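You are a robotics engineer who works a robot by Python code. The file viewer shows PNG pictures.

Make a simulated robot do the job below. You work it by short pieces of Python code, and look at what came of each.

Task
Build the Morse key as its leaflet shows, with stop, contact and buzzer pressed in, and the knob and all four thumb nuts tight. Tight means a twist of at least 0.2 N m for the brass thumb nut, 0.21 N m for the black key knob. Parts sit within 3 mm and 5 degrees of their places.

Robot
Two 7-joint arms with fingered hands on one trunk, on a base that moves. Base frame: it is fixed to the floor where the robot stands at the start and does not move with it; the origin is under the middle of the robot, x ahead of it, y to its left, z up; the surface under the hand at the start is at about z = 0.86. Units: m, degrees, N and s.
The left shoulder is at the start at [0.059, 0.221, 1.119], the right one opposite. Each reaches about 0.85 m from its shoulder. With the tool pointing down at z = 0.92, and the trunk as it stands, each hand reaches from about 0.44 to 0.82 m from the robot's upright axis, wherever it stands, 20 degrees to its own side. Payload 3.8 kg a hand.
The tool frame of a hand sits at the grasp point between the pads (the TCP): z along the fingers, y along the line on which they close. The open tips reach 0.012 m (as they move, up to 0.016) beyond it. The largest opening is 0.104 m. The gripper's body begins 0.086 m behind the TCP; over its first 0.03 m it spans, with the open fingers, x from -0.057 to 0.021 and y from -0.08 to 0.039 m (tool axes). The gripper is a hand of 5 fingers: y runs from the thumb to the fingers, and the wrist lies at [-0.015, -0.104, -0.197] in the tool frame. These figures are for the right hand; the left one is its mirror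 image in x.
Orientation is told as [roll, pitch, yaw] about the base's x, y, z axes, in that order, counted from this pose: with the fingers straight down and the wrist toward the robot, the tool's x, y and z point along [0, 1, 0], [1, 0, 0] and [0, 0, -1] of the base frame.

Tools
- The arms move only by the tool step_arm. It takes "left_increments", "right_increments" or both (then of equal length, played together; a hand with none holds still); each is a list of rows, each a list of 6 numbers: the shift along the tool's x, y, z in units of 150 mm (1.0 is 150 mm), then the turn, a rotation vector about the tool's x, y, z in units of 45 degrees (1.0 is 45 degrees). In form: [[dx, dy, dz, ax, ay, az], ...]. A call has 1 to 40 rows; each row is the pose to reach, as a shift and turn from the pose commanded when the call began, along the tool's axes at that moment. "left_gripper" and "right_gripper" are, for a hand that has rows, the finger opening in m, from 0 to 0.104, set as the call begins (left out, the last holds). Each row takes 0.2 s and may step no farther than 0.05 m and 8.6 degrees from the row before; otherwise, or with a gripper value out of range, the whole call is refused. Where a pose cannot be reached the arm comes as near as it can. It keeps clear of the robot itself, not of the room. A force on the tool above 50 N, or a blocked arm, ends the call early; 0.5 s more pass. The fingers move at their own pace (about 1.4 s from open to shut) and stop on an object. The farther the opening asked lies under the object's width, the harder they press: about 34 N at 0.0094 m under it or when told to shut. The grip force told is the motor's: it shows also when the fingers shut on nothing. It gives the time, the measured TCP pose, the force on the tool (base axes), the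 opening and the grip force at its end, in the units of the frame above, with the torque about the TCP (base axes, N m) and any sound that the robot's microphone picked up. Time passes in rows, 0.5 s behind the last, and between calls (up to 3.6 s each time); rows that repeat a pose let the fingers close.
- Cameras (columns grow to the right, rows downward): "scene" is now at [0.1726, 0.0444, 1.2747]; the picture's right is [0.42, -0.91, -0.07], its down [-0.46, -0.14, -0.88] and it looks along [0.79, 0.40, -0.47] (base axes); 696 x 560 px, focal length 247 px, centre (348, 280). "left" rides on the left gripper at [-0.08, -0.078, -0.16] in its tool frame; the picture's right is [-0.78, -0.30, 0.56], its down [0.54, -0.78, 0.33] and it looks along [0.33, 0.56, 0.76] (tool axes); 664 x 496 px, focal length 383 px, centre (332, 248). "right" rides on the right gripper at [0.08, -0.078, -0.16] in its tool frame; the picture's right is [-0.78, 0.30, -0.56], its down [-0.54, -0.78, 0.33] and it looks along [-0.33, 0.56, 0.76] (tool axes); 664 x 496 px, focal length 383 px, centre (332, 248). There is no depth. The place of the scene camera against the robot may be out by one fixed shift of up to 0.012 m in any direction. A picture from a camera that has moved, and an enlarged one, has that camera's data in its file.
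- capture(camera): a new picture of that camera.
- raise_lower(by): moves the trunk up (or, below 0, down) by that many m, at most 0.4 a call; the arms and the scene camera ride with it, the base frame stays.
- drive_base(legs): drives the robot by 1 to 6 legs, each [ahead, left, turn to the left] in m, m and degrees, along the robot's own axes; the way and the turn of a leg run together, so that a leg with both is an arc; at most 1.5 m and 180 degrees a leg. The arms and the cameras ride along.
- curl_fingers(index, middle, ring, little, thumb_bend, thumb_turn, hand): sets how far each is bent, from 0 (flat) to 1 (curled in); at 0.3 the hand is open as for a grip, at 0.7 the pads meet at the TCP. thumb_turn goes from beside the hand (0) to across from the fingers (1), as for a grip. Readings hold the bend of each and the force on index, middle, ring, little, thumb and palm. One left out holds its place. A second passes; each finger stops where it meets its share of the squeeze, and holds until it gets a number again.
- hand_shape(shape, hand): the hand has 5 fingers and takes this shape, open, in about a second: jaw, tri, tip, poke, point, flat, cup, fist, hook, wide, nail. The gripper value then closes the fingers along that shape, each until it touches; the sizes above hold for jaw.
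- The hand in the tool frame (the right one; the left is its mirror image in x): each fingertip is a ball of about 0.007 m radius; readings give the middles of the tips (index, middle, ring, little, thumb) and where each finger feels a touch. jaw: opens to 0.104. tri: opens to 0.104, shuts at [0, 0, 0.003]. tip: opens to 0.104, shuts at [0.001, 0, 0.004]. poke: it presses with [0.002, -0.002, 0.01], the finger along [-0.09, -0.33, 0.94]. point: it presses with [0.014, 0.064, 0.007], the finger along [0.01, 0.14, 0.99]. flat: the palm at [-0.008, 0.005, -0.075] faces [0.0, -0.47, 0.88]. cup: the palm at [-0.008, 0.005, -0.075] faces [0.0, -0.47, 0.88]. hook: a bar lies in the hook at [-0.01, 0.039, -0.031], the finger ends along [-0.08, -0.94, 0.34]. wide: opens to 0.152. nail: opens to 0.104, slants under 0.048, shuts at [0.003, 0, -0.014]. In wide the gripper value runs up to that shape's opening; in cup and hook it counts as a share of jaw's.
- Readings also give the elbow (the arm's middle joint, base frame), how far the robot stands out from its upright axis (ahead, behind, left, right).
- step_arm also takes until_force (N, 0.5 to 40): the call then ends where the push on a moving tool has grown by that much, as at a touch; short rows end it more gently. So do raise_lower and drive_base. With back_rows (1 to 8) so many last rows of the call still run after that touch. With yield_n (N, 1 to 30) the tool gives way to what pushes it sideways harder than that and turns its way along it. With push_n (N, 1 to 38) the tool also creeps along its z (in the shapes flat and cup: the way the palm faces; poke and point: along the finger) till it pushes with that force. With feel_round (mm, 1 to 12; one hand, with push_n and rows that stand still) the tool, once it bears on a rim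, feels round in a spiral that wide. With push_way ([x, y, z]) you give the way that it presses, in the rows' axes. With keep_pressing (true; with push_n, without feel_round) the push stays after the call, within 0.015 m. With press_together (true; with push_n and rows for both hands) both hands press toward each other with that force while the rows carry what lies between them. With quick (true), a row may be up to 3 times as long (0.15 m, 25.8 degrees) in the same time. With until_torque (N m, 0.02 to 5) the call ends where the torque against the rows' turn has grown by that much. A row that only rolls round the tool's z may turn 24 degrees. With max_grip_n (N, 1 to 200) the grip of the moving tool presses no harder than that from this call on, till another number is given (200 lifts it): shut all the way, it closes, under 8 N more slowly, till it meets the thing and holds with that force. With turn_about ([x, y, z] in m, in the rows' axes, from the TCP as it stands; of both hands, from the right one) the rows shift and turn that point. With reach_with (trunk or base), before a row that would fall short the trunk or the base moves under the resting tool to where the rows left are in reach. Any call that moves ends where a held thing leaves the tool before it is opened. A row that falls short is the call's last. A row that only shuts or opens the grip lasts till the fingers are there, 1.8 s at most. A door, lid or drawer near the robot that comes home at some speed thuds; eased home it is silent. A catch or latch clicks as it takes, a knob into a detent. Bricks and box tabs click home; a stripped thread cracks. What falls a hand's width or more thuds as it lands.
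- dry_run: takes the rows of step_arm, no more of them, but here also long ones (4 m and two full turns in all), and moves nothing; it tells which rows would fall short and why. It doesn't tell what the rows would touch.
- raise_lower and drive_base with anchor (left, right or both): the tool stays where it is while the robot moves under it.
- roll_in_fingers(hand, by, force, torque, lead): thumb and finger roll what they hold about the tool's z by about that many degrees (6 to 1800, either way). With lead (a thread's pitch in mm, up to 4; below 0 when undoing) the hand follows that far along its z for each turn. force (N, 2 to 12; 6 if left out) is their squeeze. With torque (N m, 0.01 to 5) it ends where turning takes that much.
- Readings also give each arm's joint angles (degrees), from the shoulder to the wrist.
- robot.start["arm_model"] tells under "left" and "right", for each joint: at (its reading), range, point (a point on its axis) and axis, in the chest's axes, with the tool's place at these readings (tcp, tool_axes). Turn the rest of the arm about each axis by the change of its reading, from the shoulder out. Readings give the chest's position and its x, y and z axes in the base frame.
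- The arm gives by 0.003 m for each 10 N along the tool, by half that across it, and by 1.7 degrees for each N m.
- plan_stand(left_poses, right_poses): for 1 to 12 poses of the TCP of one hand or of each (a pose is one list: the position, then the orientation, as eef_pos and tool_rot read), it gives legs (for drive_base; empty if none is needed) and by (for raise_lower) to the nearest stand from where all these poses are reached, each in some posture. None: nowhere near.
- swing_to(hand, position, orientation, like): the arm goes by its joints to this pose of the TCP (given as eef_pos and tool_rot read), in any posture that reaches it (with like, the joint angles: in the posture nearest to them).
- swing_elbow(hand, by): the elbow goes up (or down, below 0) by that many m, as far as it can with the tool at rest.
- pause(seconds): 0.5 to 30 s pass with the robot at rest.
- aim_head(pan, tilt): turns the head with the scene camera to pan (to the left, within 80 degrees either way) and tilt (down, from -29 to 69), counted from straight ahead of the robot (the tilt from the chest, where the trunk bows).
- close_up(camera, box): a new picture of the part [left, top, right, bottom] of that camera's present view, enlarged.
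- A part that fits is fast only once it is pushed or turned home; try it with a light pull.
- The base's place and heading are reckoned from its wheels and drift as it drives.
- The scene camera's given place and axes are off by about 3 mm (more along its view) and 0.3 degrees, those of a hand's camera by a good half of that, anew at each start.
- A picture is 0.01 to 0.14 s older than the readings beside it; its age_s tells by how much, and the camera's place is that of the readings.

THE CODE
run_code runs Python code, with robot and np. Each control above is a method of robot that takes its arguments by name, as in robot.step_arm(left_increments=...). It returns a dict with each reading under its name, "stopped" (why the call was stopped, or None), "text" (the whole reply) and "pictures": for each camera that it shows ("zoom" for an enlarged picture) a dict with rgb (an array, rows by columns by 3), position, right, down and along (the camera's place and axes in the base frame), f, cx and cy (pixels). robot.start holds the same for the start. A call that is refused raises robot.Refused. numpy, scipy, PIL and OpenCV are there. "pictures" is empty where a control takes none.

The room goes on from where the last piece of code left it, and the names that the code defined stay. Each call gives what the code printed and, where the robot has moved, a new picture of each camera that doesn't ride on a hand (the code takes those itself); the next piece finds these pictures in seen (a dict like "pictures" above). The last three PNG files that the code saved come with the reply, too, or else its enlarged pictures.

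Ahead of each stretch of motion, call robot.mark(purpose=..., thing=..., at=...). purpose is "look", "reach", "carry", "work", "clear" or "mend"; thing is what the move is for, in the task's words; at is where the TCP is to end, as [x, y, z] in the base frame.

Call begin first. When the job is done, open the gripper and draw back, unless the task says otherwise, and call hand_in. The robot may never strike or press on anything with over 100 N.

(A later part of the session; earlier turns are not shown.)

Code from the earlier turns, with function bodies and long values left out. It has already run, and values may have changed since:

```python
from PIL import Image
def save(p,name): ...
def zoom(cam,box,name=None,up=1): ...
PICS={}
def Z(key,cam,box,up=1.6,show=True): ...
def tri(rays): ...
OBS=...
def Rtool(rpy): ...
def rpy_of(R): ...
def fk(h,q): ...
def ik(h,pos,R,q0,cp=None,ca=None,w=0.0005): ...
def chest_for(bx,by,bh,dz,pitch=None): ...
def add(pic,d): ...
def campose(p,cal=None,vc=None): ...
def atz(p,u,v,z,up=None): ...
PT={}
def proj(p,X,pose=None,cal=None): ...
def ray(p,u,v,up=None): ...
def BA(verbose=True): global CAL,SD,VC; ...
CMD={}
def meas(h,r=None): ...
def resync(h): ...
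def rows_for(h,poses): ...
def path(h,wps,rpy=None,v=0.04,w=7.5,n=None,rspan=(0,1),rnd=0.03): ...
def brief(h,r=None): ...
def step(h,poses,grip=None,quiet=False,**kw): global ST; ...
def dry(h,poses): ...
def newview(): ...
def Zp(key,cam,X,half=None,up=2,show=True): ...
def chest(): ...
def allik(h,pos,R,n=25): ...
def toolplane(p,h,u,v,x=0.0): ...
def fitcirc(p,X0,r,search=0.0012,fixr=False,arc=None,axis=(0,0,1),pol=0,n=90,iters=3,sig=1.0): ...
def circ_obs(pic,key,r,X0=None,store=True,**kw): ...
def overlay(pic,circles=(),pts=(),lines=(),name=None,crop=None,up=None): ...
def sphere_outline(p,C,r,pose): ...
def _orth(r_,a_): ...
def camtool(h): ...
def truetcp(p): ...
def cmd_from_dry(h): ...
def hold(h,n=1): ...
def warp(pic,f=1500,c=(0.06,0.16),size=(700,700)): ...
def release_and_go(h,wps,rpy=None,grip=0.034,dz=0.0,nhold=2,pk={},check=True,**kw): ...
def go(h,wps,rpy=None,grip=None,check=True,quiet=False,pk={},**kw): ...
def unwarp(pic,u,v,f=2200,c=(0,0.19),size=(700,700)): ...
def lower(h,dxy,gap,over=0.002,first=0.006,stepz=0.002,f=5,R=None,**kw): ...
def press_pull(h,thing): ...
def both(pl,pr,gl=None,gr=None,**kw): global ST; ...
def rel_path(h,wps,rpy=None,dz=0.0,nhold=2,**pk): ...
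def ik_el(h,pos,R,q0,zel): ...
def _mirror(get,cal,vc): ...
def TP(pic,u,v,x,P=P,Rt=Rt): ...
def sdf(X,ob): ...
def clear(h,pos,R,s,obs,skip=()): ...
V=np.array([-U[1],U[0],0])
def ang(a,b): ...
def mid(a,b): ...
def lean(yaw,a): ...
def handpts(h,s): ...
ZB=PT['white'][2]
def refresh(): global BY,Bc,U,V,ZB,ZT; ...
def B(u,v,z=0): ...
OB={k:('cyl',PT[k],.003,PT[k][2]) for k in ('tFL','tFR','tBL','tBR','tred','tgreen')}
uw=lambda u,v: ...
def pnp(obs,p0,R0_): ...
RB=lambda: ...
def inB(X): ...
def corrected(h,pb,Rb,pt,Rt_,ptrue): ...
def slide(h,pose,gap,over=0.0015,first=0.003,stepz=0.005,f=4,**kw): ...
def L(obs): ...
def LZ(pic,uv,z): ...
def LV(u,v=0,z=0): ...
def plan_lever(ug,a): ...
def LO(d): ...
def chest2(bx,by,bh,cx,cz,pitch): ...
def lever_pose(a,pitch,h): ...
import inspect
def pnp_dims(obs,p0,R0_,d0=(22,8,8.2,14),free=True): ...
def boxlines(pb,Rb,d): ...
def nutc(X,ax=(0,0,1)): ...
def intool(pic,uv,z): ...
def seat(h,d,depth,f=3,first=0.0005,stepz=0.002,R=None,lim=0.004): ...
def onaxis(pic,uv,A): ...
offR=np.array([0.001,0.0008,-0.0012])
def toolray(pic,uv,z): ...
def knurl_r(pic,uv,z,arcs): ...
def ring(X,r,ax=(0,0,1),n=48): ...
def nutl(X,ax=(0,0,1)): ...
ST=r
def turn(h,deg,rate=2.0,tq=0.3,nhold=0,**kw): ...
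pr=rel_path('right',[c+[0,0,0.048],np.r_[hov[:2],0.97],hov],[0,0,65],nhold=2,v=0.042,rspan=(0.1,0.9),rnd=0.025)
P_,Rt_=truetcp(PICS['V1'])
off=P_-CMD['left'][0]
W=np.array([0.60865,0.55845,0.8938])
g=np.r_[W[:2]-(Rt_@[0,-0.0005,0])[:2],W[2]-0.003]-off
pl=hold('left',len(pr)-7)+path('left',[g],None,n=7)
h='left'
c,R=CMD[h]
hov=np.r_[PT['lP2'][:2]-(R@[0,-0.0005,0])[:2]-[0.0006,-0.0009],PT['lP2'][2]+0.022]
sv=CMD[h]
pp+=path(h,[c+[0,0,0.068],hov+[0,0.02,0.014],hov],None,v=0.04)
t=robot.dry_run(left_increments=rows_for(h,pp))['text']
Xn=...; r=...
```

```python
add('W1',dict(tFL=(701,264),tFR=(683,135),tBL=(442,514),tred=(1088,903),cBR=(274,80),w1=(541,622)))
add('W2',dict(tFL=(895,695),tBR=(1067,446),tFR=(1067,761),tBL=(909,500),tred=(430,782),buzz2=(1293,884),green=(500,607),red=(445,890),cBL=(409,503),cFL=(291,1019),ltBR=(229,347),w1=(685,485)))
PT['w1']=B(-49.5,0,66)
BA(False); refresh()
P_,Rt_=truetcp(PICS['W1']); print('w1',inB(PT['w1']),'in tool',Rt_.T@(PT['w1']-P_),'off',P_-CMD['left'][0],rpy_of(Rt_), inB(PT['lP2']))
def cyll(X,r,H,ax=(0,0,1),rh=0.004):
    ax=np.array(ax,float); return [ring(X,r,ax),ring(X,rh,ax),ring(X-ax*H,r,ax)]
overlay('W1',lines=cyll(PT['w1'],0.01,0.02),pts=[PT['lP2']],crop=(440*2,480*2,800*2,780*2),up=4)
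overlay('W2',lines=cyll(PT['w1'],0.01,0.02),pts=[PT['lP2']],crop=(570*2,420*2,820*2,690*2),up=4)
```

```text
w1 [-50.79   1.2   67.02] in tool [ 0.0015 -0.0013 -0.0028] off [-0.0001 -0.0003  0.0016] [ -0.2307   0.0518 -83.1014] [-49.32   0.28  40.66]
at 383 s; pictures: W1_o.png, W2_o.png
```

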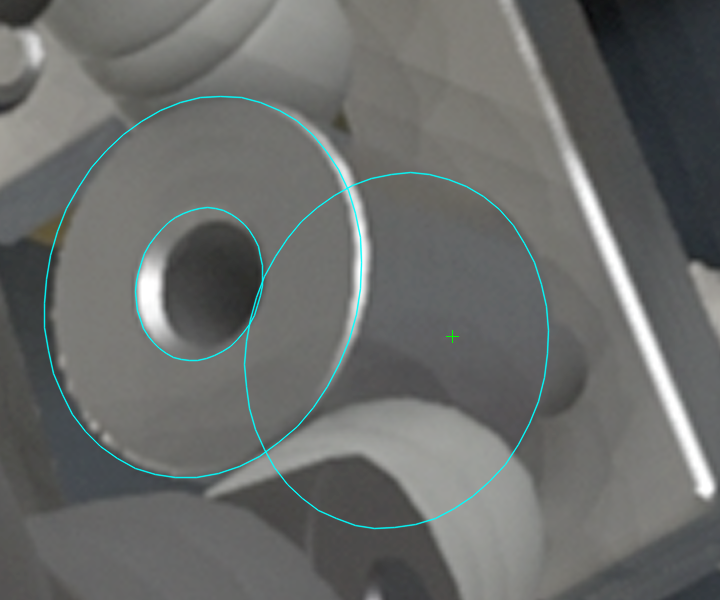

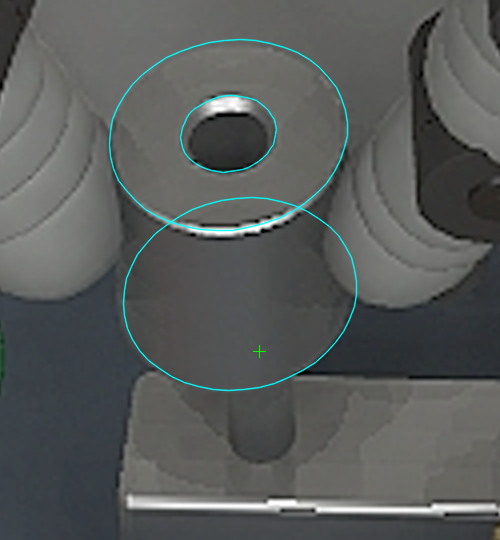

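```python
del OBS['w1']
d=PT['lP2']-(PT['w1']-0.0003*V)
r=seat('left',d,0.019,f=2,first=0.001,stepz=0.004)
p=Zp('W3','scene',Xn,None)
```

```text
left t 385.3 pos [0.5884, 0.3282, 0.9248] rot [-0.2, 0.0, -83.2] F [-0.1, -0.3, -0.1] T [0.02, 0.02, -0.02] w 0.0155 g 4.2 ff [3.3, 0.0, 0.1, 0.0, 3.5, 0.1] stop: stopped in row 6 (left hand): the force on the tool changed by as much as was asked; the commanded pose now lies on the row's line, as far along as the tool got
   index [-0.0001, 0.0138, 0.0038] thumb [-0.0001, -0.0164, 0.0027] q [88.5, 38.6, -94.4, 89.2, 113.6, -55.4, -51.6]
   | left_touch: [[0.0011, 0.0089, 0.0042], -, -, -, [0.0016, -0.0101, 0.0037]]
   | left joints allow a turn about the tool's z of: [130.0, -200.0]
   | stopped in row 6 (left hand): the force on the tool changed by as much as was asked; the commanded pose now lies on the row's line, as far along as the tool got
cmd [0.5888 0.3281 0.9229] went down mm 17.7
at 387 s; pictures: scene, W3.png
```

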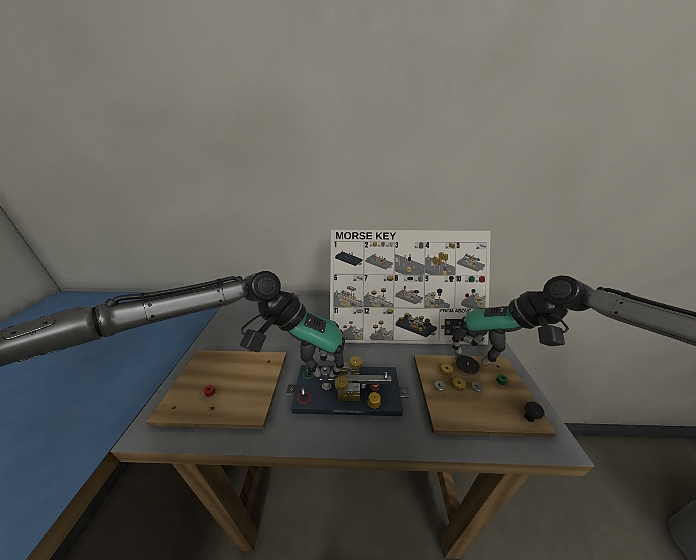

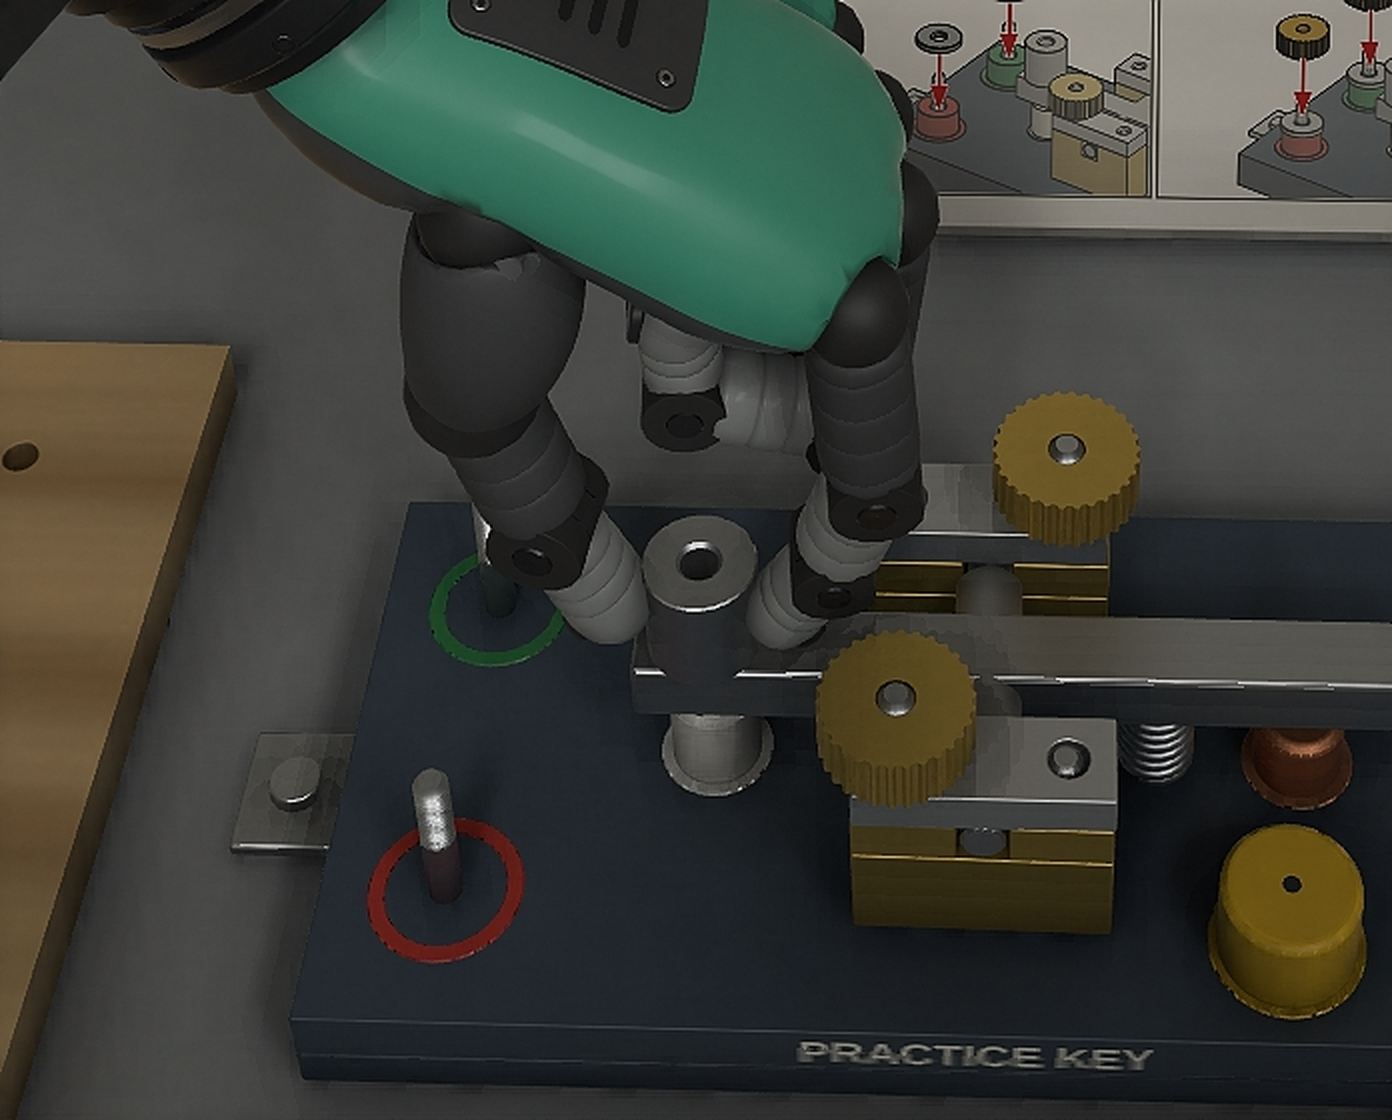

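```python
OB['weight']=('cyl',PT['lP2'],0.01,ZB+0.049)
def campix(h,pos,R,X):
    oc,Rc_=camtool(h); o=pos+R@oc; Rc=R@Rc_; q=Rc.T@(X-o); return np.round([332+383*q[0]/q[2],248+383*q[1]/q[2]])
for z in (0.935,0.97):
  for yaw in (-83,-95,-105):
    for pitch in (0,-8):
        pos=np.r_[PT['rcol'][:2],z]; R=Rtool([0,pitch,yaw])
        print(z,yaw,pitch,campix('left',pos,R,B(76,0,70)),campix('left',pos,R,B(76,0,30)),campix('left',pos,R,PT['rcol']))
```

```text
0.935 -83 0 [207.  13.] [236.  42.] [383. 336.]
0.935 -83 -8 [244.  50.] [269.  76.] [387. 347.]
0.935 -95 0 [161.  71.] [192.  94.] [383. 336.]
0.935 -95 -8 [199. 100.] [226. 122.] [387. 347.]
0.935 -105 0 [128. 119.] [161. 139.] [383. 336.]
0.935 -105 -8 [166. 143.] [194. 162.] [387. 347.]
0.97 -83 0 [232.  38.] [258.  64.] [407. 345.]
0.97 -83 -8 [266.  73.] [288.  97.] [414. 361.]
0.97 -95 0 [189.  91.] [216. 112.] [407. 345.]
0.97 -95 -8 [223. 120.] [247. 140.] [414. 361.]
0.97 -105 0 [157. 136.] [186. 154.] [407. 345.]
0.97 -105 -8 [191. 160.] [216. 178.] [414. 361.]
at 387 s; pictures: none, as the robot has not moved
```

```python
im=robot.capture(camera='left')['pictures']['left']['rgb']; Image.fromarray(im).save('leftfull.png')
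```

```text
at 389 s; pictures: leftfull.png
```

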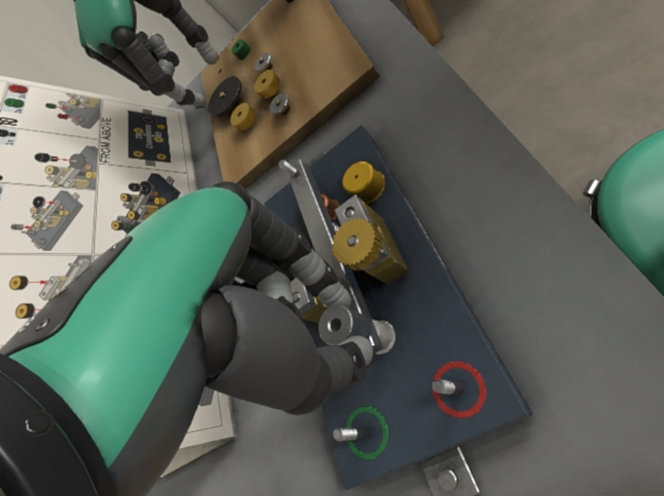

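```python
c=CMD['left'][0]; hov=np.r_[PT['rcol'][:2]+[-0.0007,0.0005],0.935]
pl=rel_path('left',[c+[0,0,0.042],hov+[0,-0.03,0.026],hov],[0,0,-92],nhold=2,v=0.045,rnd=0.02)
Xd,rd,q=fitcirc(PICS['V5'],PT['disc'],0.025,search=0.001,arc=[(-60,150)]); print(Xd,rd,q,PT['disc'])
P_,Rt_=truetcp(PICS['V5']); off=P_-CMD['right'][0]; print('off',off)
g=np.r_[Xd[:2]-(Rt_@[0,-0.0005,0])[:2],Xd[2]+0.0022]-off; print(g-CMD['right'][0])
assert np.linalg.norm((g-CMD['right'][0])[:2])<0.005
pr=hold('right',len(pl)-6)+path('right',[g],None,n=6)
robot.mark(purpose="reach",thing="black disc",at=[float(x) for x in g])
r=both(pl,pr,gl=0.029,gr=0.058); brief('right')
p=Zp('W4','right',PT['disc'],130); p=Zp('W5','scene',PT['disc'],None); p=Zp('W6','left',PT['disc'],None)
```

```text
[0.6888 0.0144 0.8867] 0.02472446158805666 0.8461538461538461 [0.689  0.0142 0.8867]
off [ 0.0013  0.0008 -0.0019]
[-0.0006  0.0003 -0.0272]
left t 392.8 pos [0.5399, 0.5694, 0.936] rot [0.0, 0.0, -91.9] F [-0.8, -0.7, -0.5] T [0.04, -0.01, 0.0] w 0.0286 g 0.1 ff [0.0, 0.0, 0.1, 0.0, 0.0, 0.1] stop: None
   index [-0.0004, 0.0214, 0.0048] thumb [-0.0008, -0.0225, 0.0031] q [85.6, 62.6, -88.7, 81.7, 124.1, -78.8, -87.5]
   | left joints allow a turn about the tool's z of: [100.0, -230.0]
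   | right joints allow a turn about the tool's z of: [210.0, -100.0]
right [0.6884, 0.0141, 0.8895] [0.1, 0.2, 64.8] [0.0, 0.7, -0.2] [84.4, 63.3, -95.1, 84.6, 114.1, -46.9, -48.2]
right t 392.8 pos [0.6884, 0.0141, 0.8895] rot [0.1, 0.2, 64.8] F [0.0, 0.7, -0.2] T [0.02, 0.03, 0.0] w 0.0568 g 0.0 ff [0.1, 0.0, 0.1, 0.1, 0.1, 0.0] stop: None
   index [-0.0006, 0.0364, 0.0038] thumb [0.0004, -0.0369, 0.0031] q [84.4, 63.3, -95.1, 84.6, 114.1, -46.9, -48.2]
   | left joints allow a turn about the tool's z of: [100.0, -230.0]
   | right joints allow a turn about the tool's z of: [210.0, -100.0]
at 393 s; pictures: scene, W4.png, W5.png, W6.png
```

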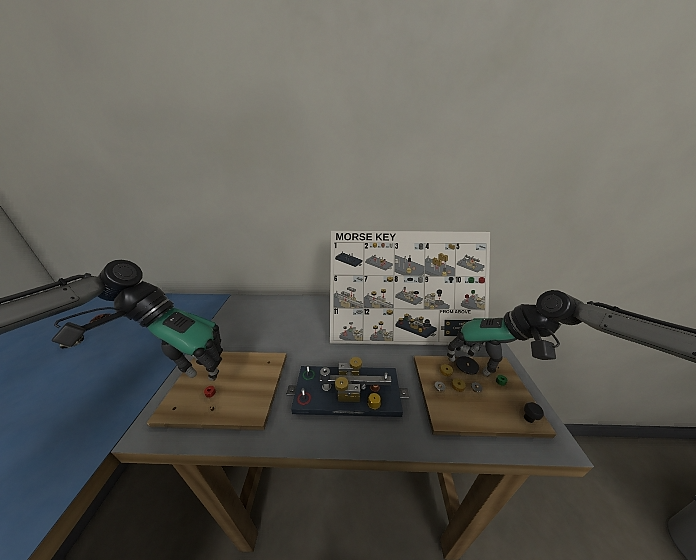

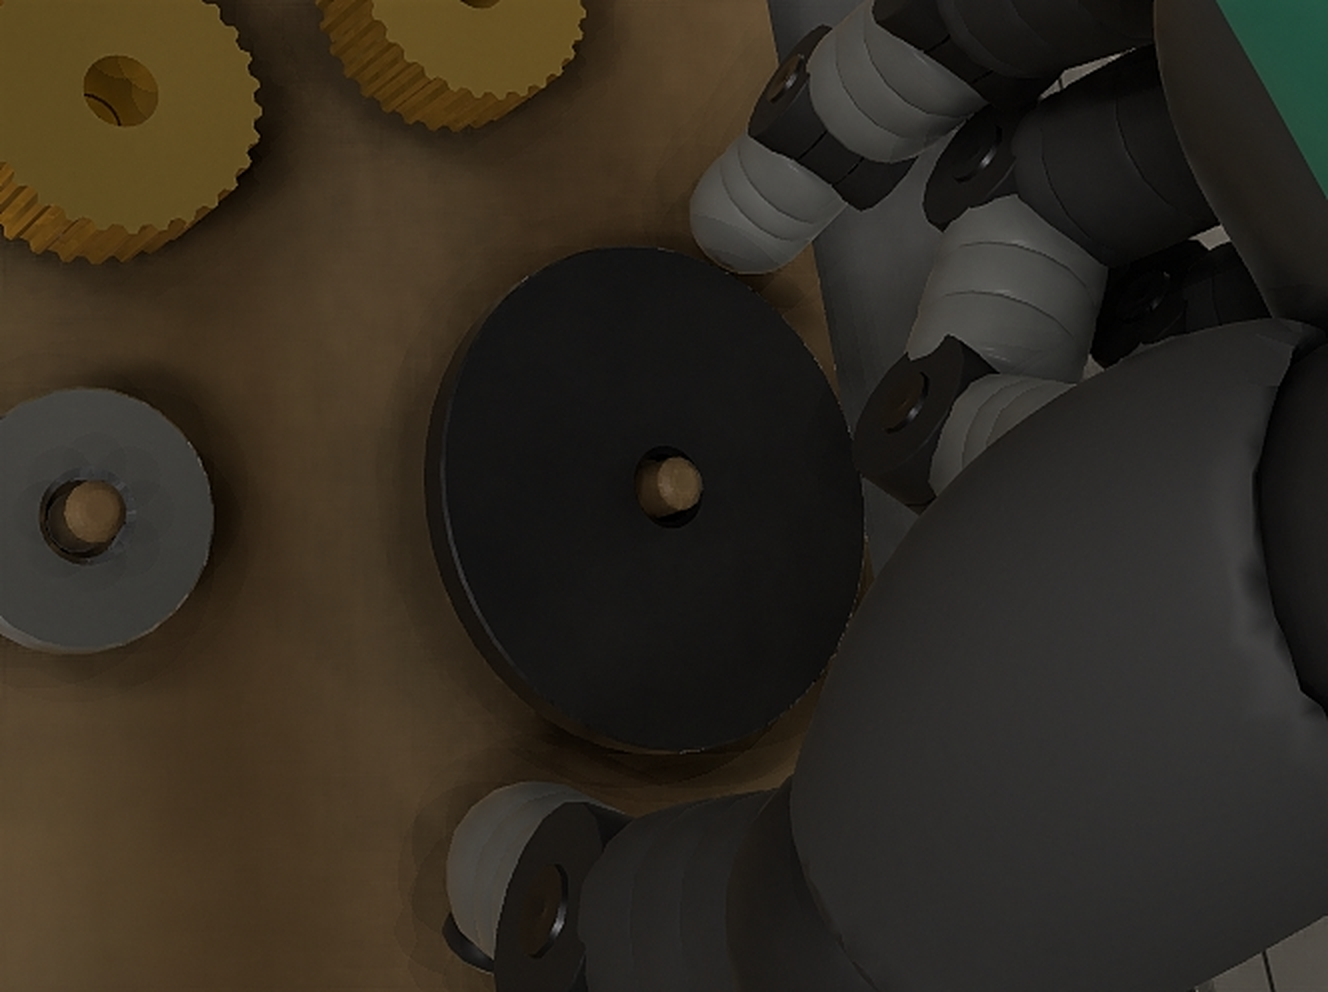

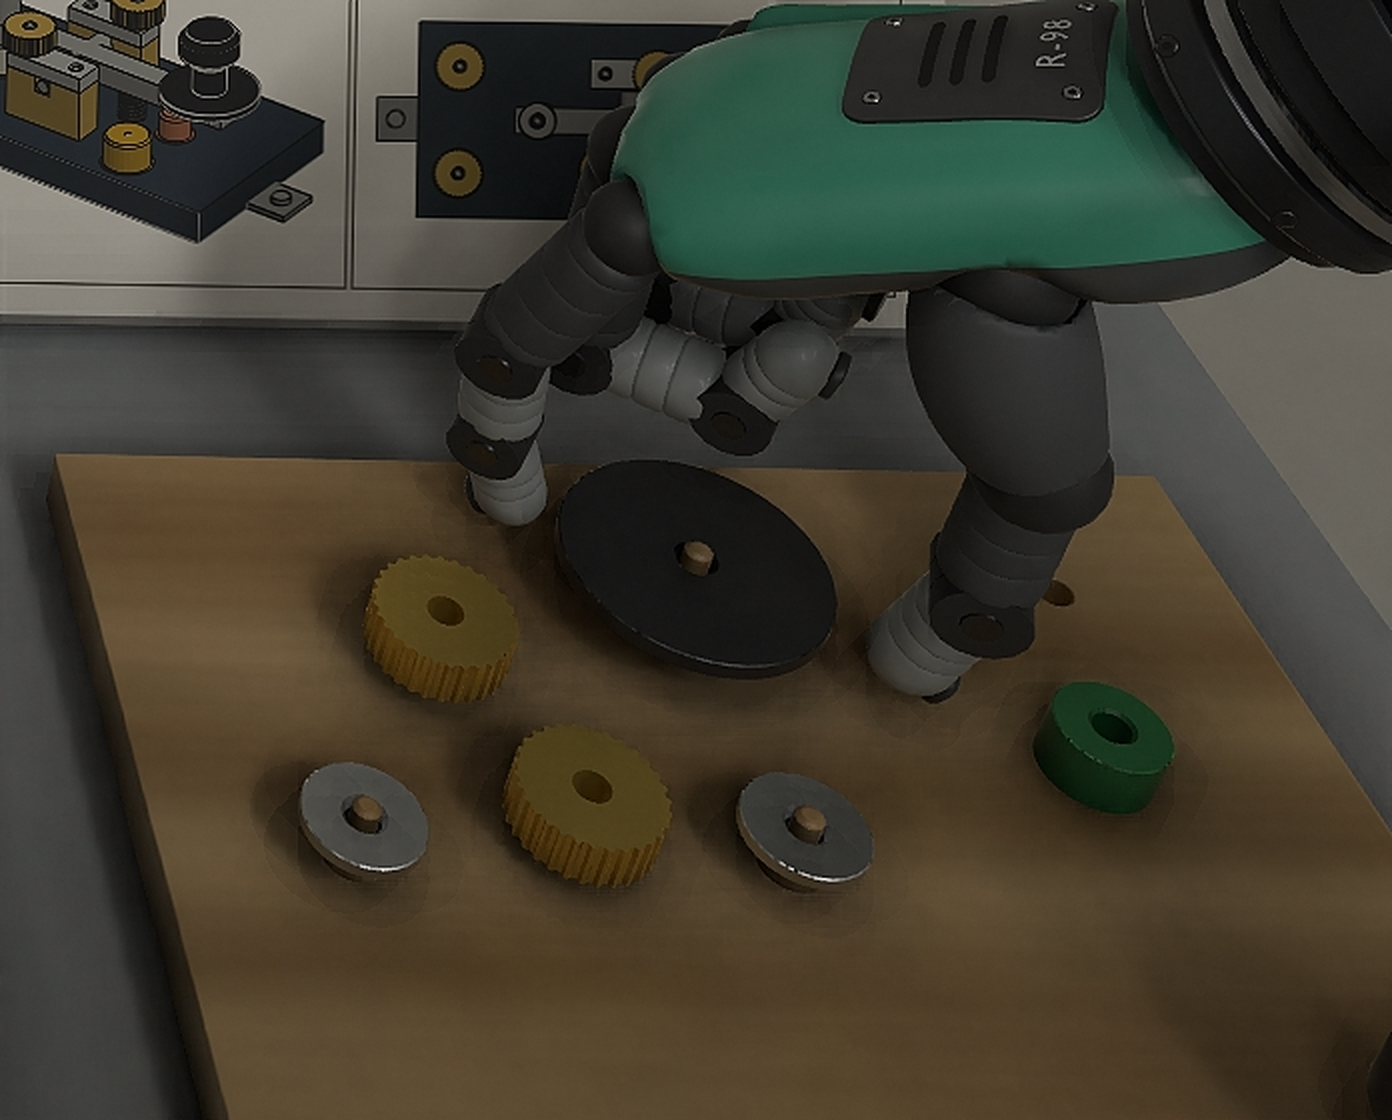

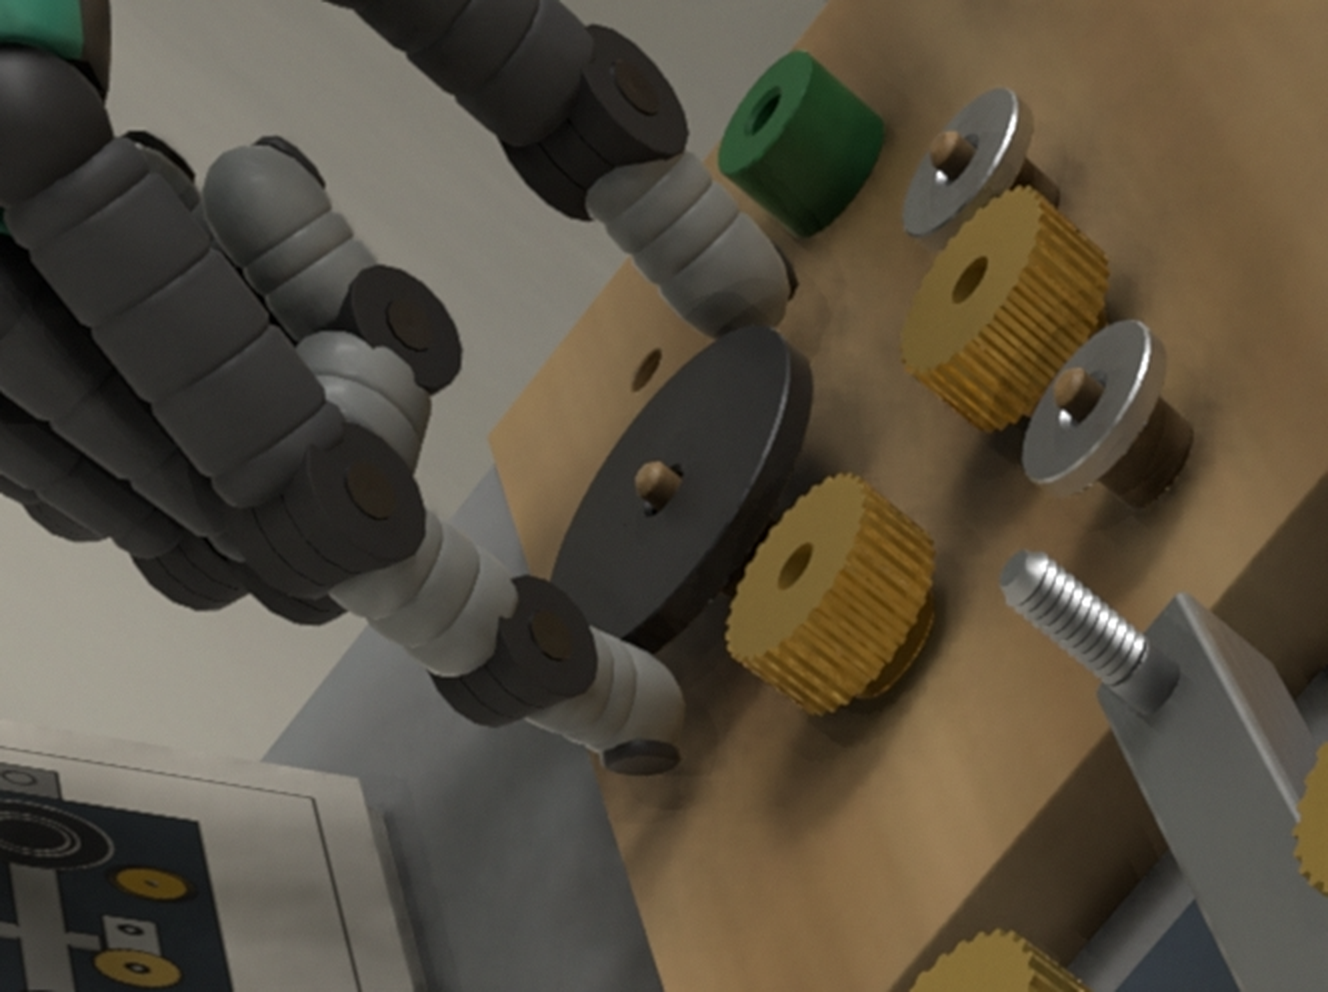

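```python
add('W4',dict(nutB=(121,90),wash2=(88,515),disc=(669,487)))
add('W5',dict(nutA=(445,610),nutB=(591,787),gcol=(1113,726),rtBL=(57,454),rtBR=(1156,478)))
add('W6',dict(nutA=(796,566),nutB=(969,279),gcol=(765,109),rtBR=(488,438),lT2=(1017,574)))
add('V6',dict(lT2=(1083,527))); add('T4',dict(lT2=(1059,725))); PT['lT2']=PT['lT'].copy()
BA(False); refresh(); print('lT2',inB(PT['lT2']))
P_,Rt_=truetcp(PICS['W4']); print('off',P_-CMD['right'][0],'disc top in tool',Rt_.T@(PT['disc']-P_))
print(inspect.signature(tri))
ft=np.array(ST['right_fingertips']); tips=[P_+Rt_@np.array(v) for v in ([0,0.0364,0.0041],[0,-0.0369,0.0031])]
def ball(pic,X,r):
    o,Rc=campose(PICS[pic]); return ring(X,r,X-o)
for pic,crop in (('W5',(430,420,1000,740)),('W6',(520,200,900,820))):
    overlay(pic,lines=[ball(pic,tips[0],0.0073),ball(pic,tips[1],0.0077),ring(PT['disc'],0.025),ring(PT['disc']-[0,0,0.003],0.025)],crop=tuple(2*c for c in crop),up=4)
overlay('W4',lines=[ball('W4',tips[0],0.0073),ball('W4',tips[1],0.0077),ring(PT['disc'],0.025),ring(PT['disc']-[0,0,0.003],0.025)],crop=(400,120,920,980))
```

```text
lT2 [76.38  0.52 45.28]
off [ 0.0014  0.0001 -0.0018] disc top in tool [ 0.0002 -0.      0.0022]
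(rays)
at 393 s; pictures: W5_o.png, W6_o.png, W4_o.png
```

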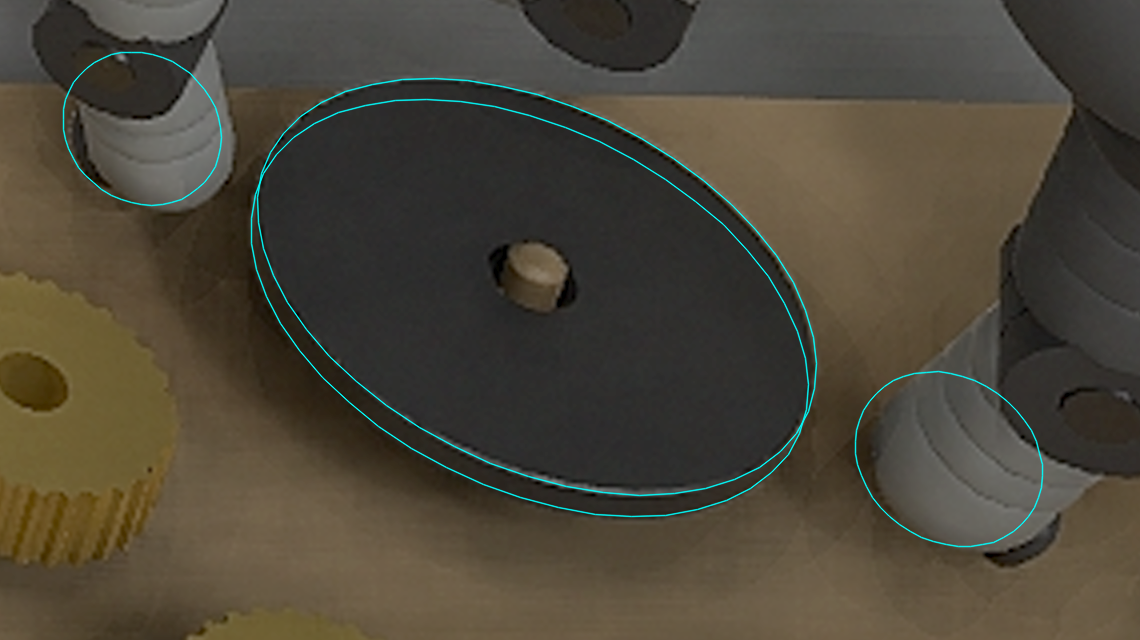

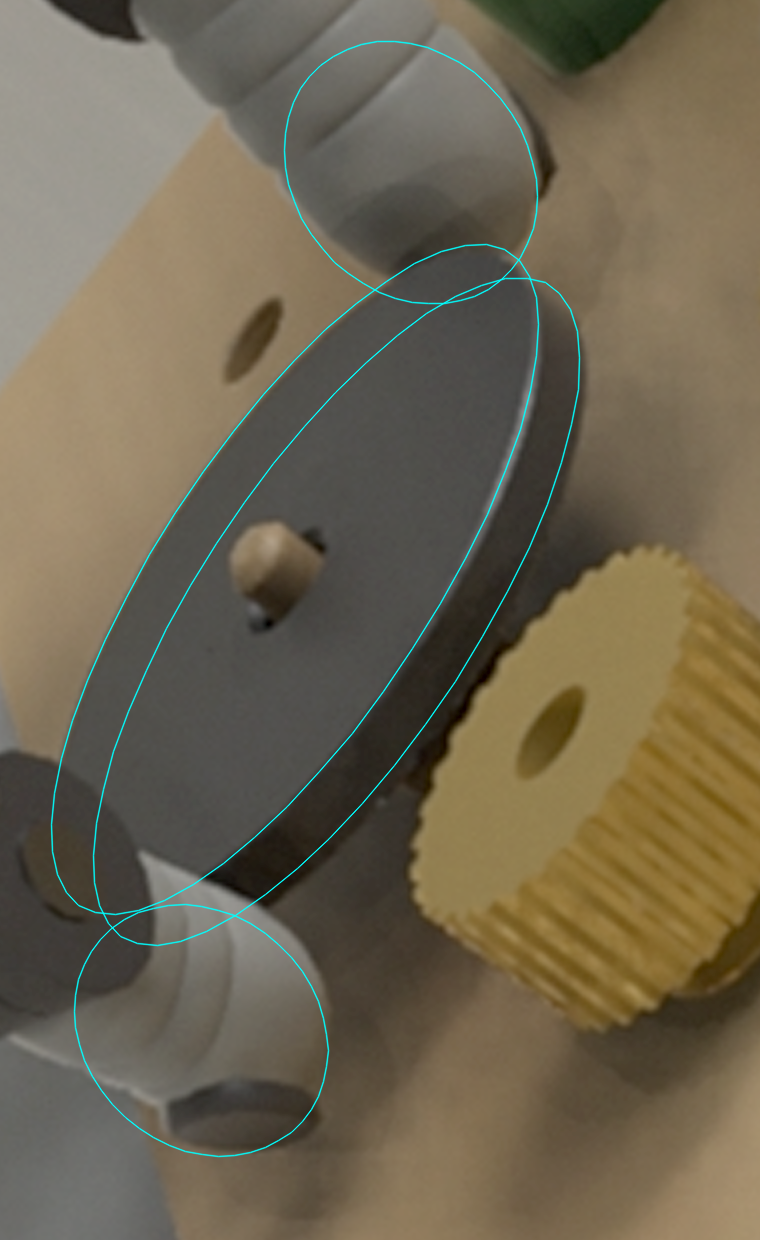

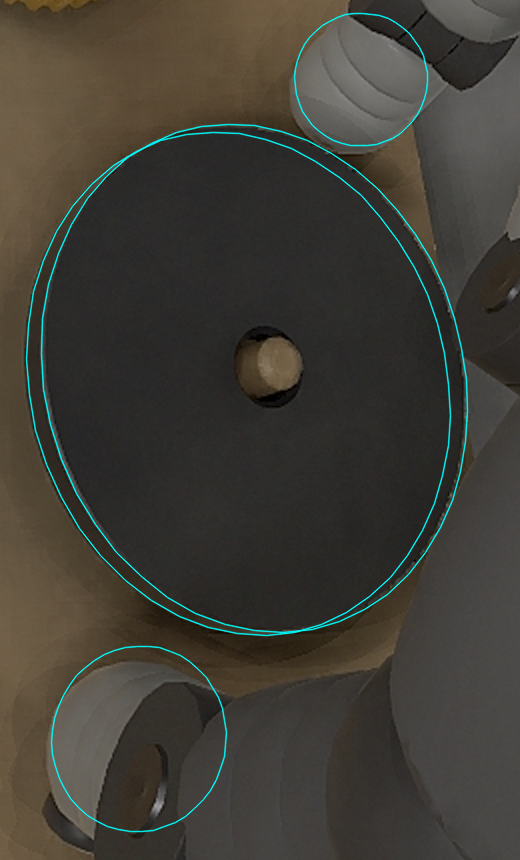

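```python
h='right'
r=step(h,hold(h),grip=0.036,max_grip_n=6)
c,R=CMD[h]
robot.mark(purpose="carry",thing="black disc",at=[float(x) for x in B(76.3,0.3,34)])
if r['right_width']>0.04:
    r=step(h,[(c+[0,0,0.002],R),(c+[0,0,0.006],R),(c+[0,0,0.011],R)])
    p=Zp('W7','right',PT['disc']+[0,0,0.011],130,show=False); p=Zp('W8','left',PT['disc'],None)
```

```text
right t 394.1 pos [0.6885, 0.0144, 0.8897] rot [0.1, 0.2, 64.8] F [0.9, 1.6, -0.9] T [0.01, -0.01, -0.03] w 0.0442 g 6.3 ff [5.9, 0.0, 0.0, 0.0, 4.4, 0.0] stop: None
   index [-0.0002, 0.0295, 0.0034] thumb [0.0007, -0.0307, 0.0027] q [84.4, 63.3, -95.1, 84.6, 114.1, -46.9, -48.2]
   | left_mean force: [0.2, 0.06, 0.18]
   | right_mean force: [0.34, 0.86, 0.21]
   | right_touch: [[-0.0003, 0.0245, 0.0038], -, -, -, [-0.0002, -0.025, 0.0031]]
   | right joints allow a turn about the tool's z of: [210.0, -100.0]
right t 395.1 pos [0.6889, 0.0132, 0.9005] rot [0.1, 0.2, 64.8] F [-0.4, 0.1, -0.7] T [-0.01, 0.0, -0.02] w 0.044 g 6.1 ff [5.6, 0.1, 0.0, 0.1, 5.5, 0.1] stop: None
   index [-0.0002, 0.0295, 0.0034] thumb [0.0003, -0.0321, 0.0032] q [85.4, 63.8, -94.6, 85.5, 113.4, -48.0, -46.8]
   | right_touch: [[0.0004, 0.0238, 0.0039], -, -, -, [0.0004, -0.0258, 0.0037]]
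   | right joints allow a turn about the tool's z of: [200.0, -120.0]
at 395 s; pictures: scene, W8.png
```

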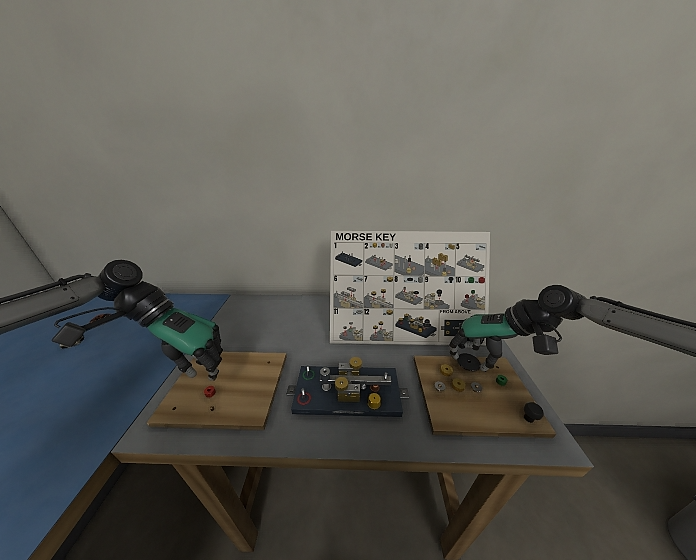

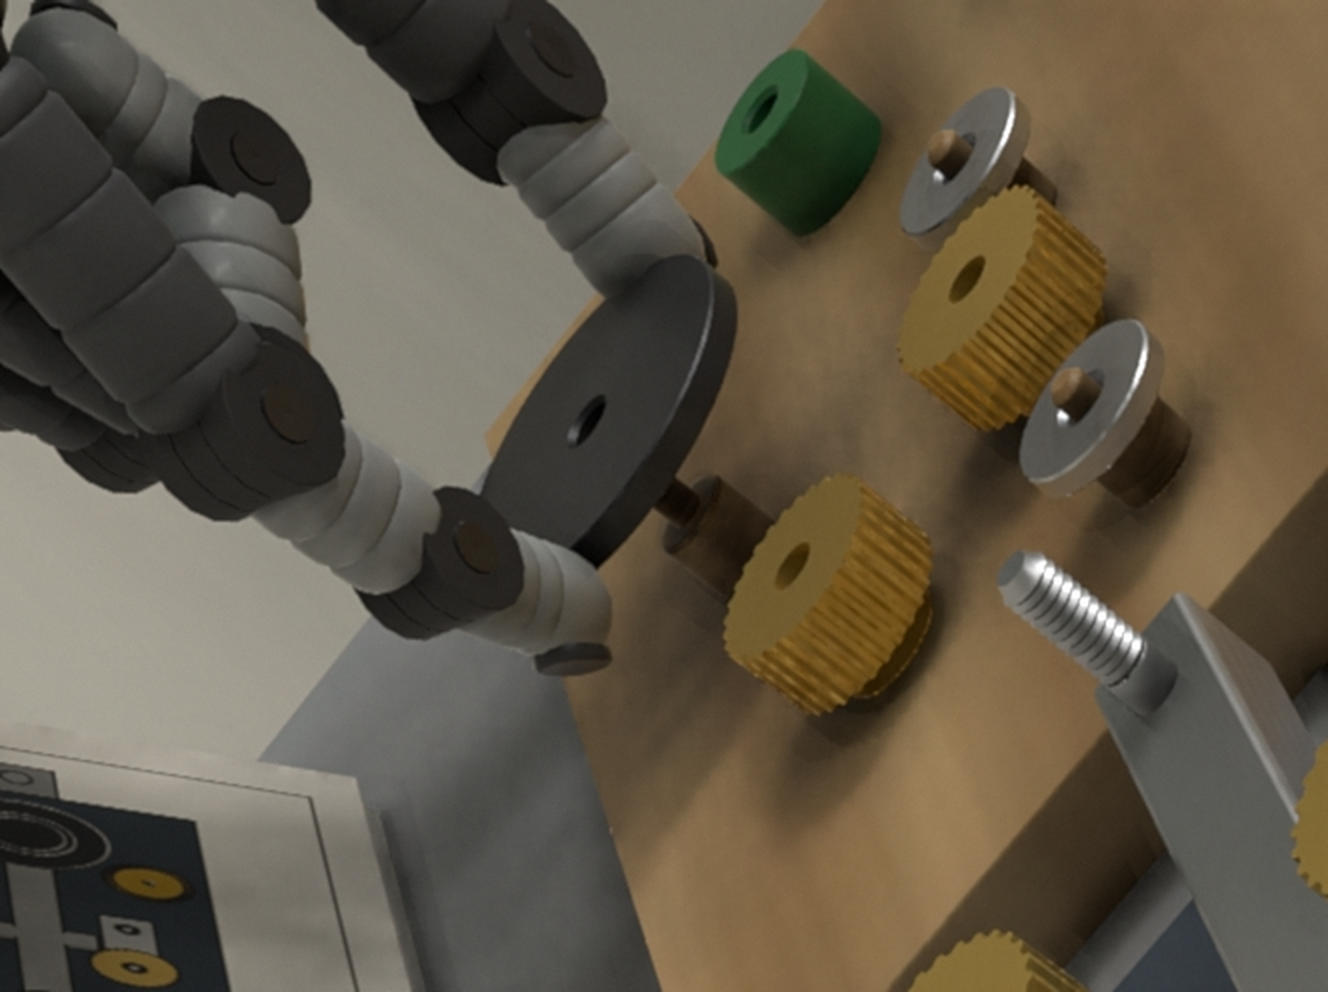

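```python
h='right'; c,R=CMD[h]
lT=(PT['lT']+PT['lT2'])/2
R3=Rtool([0,0,55]); hov=np.r_[lT[:2]-(R3@[0.0002,-0.0015,0])[:2]-offR[:2],0.936]
r=go(h,[c+[0,0,0.045],hov+[0.006,-0.02,0.012],hov],[0,0,55],pk=dict(v=0.033,rnd=0.025))
Xn=B(76,0,45)
p=Zp('X1','right',B(45,-5,35),170); p=Zp('X2','scene',Xn,None); p=Zp('X3','left',B(60,0,45),None)
```

```text
right t 397.8 pos [0.6061, 0.2052, 0.9336] rot [0.1, 0.3, 55.0] F [0.4, 0.9, 0.0] T [-0.01, -0.03, 0.01] w 0.044 g 5.8 ff [5.7, 0.0, 0.0, 0.0, 5.5, 0.1] stop: None
   index [-0.0002, 0.0295, 0.0034] thumb [0.0003, -0.0321, 0.0032] q [94.2, 51.5, -101.2, 110.9, 73.8, -43.9, 19.3]
   | right_touch: [[-0.0001, 0.0236, 0.0033], -, -, -, [-0.0003, -0.0253, 0.0024]]
   | right joints allow a turn about the tool's z of: [160.0, -170.0]
at 398 s; pictures: scene, X1.png, X2.png, X3.png
```

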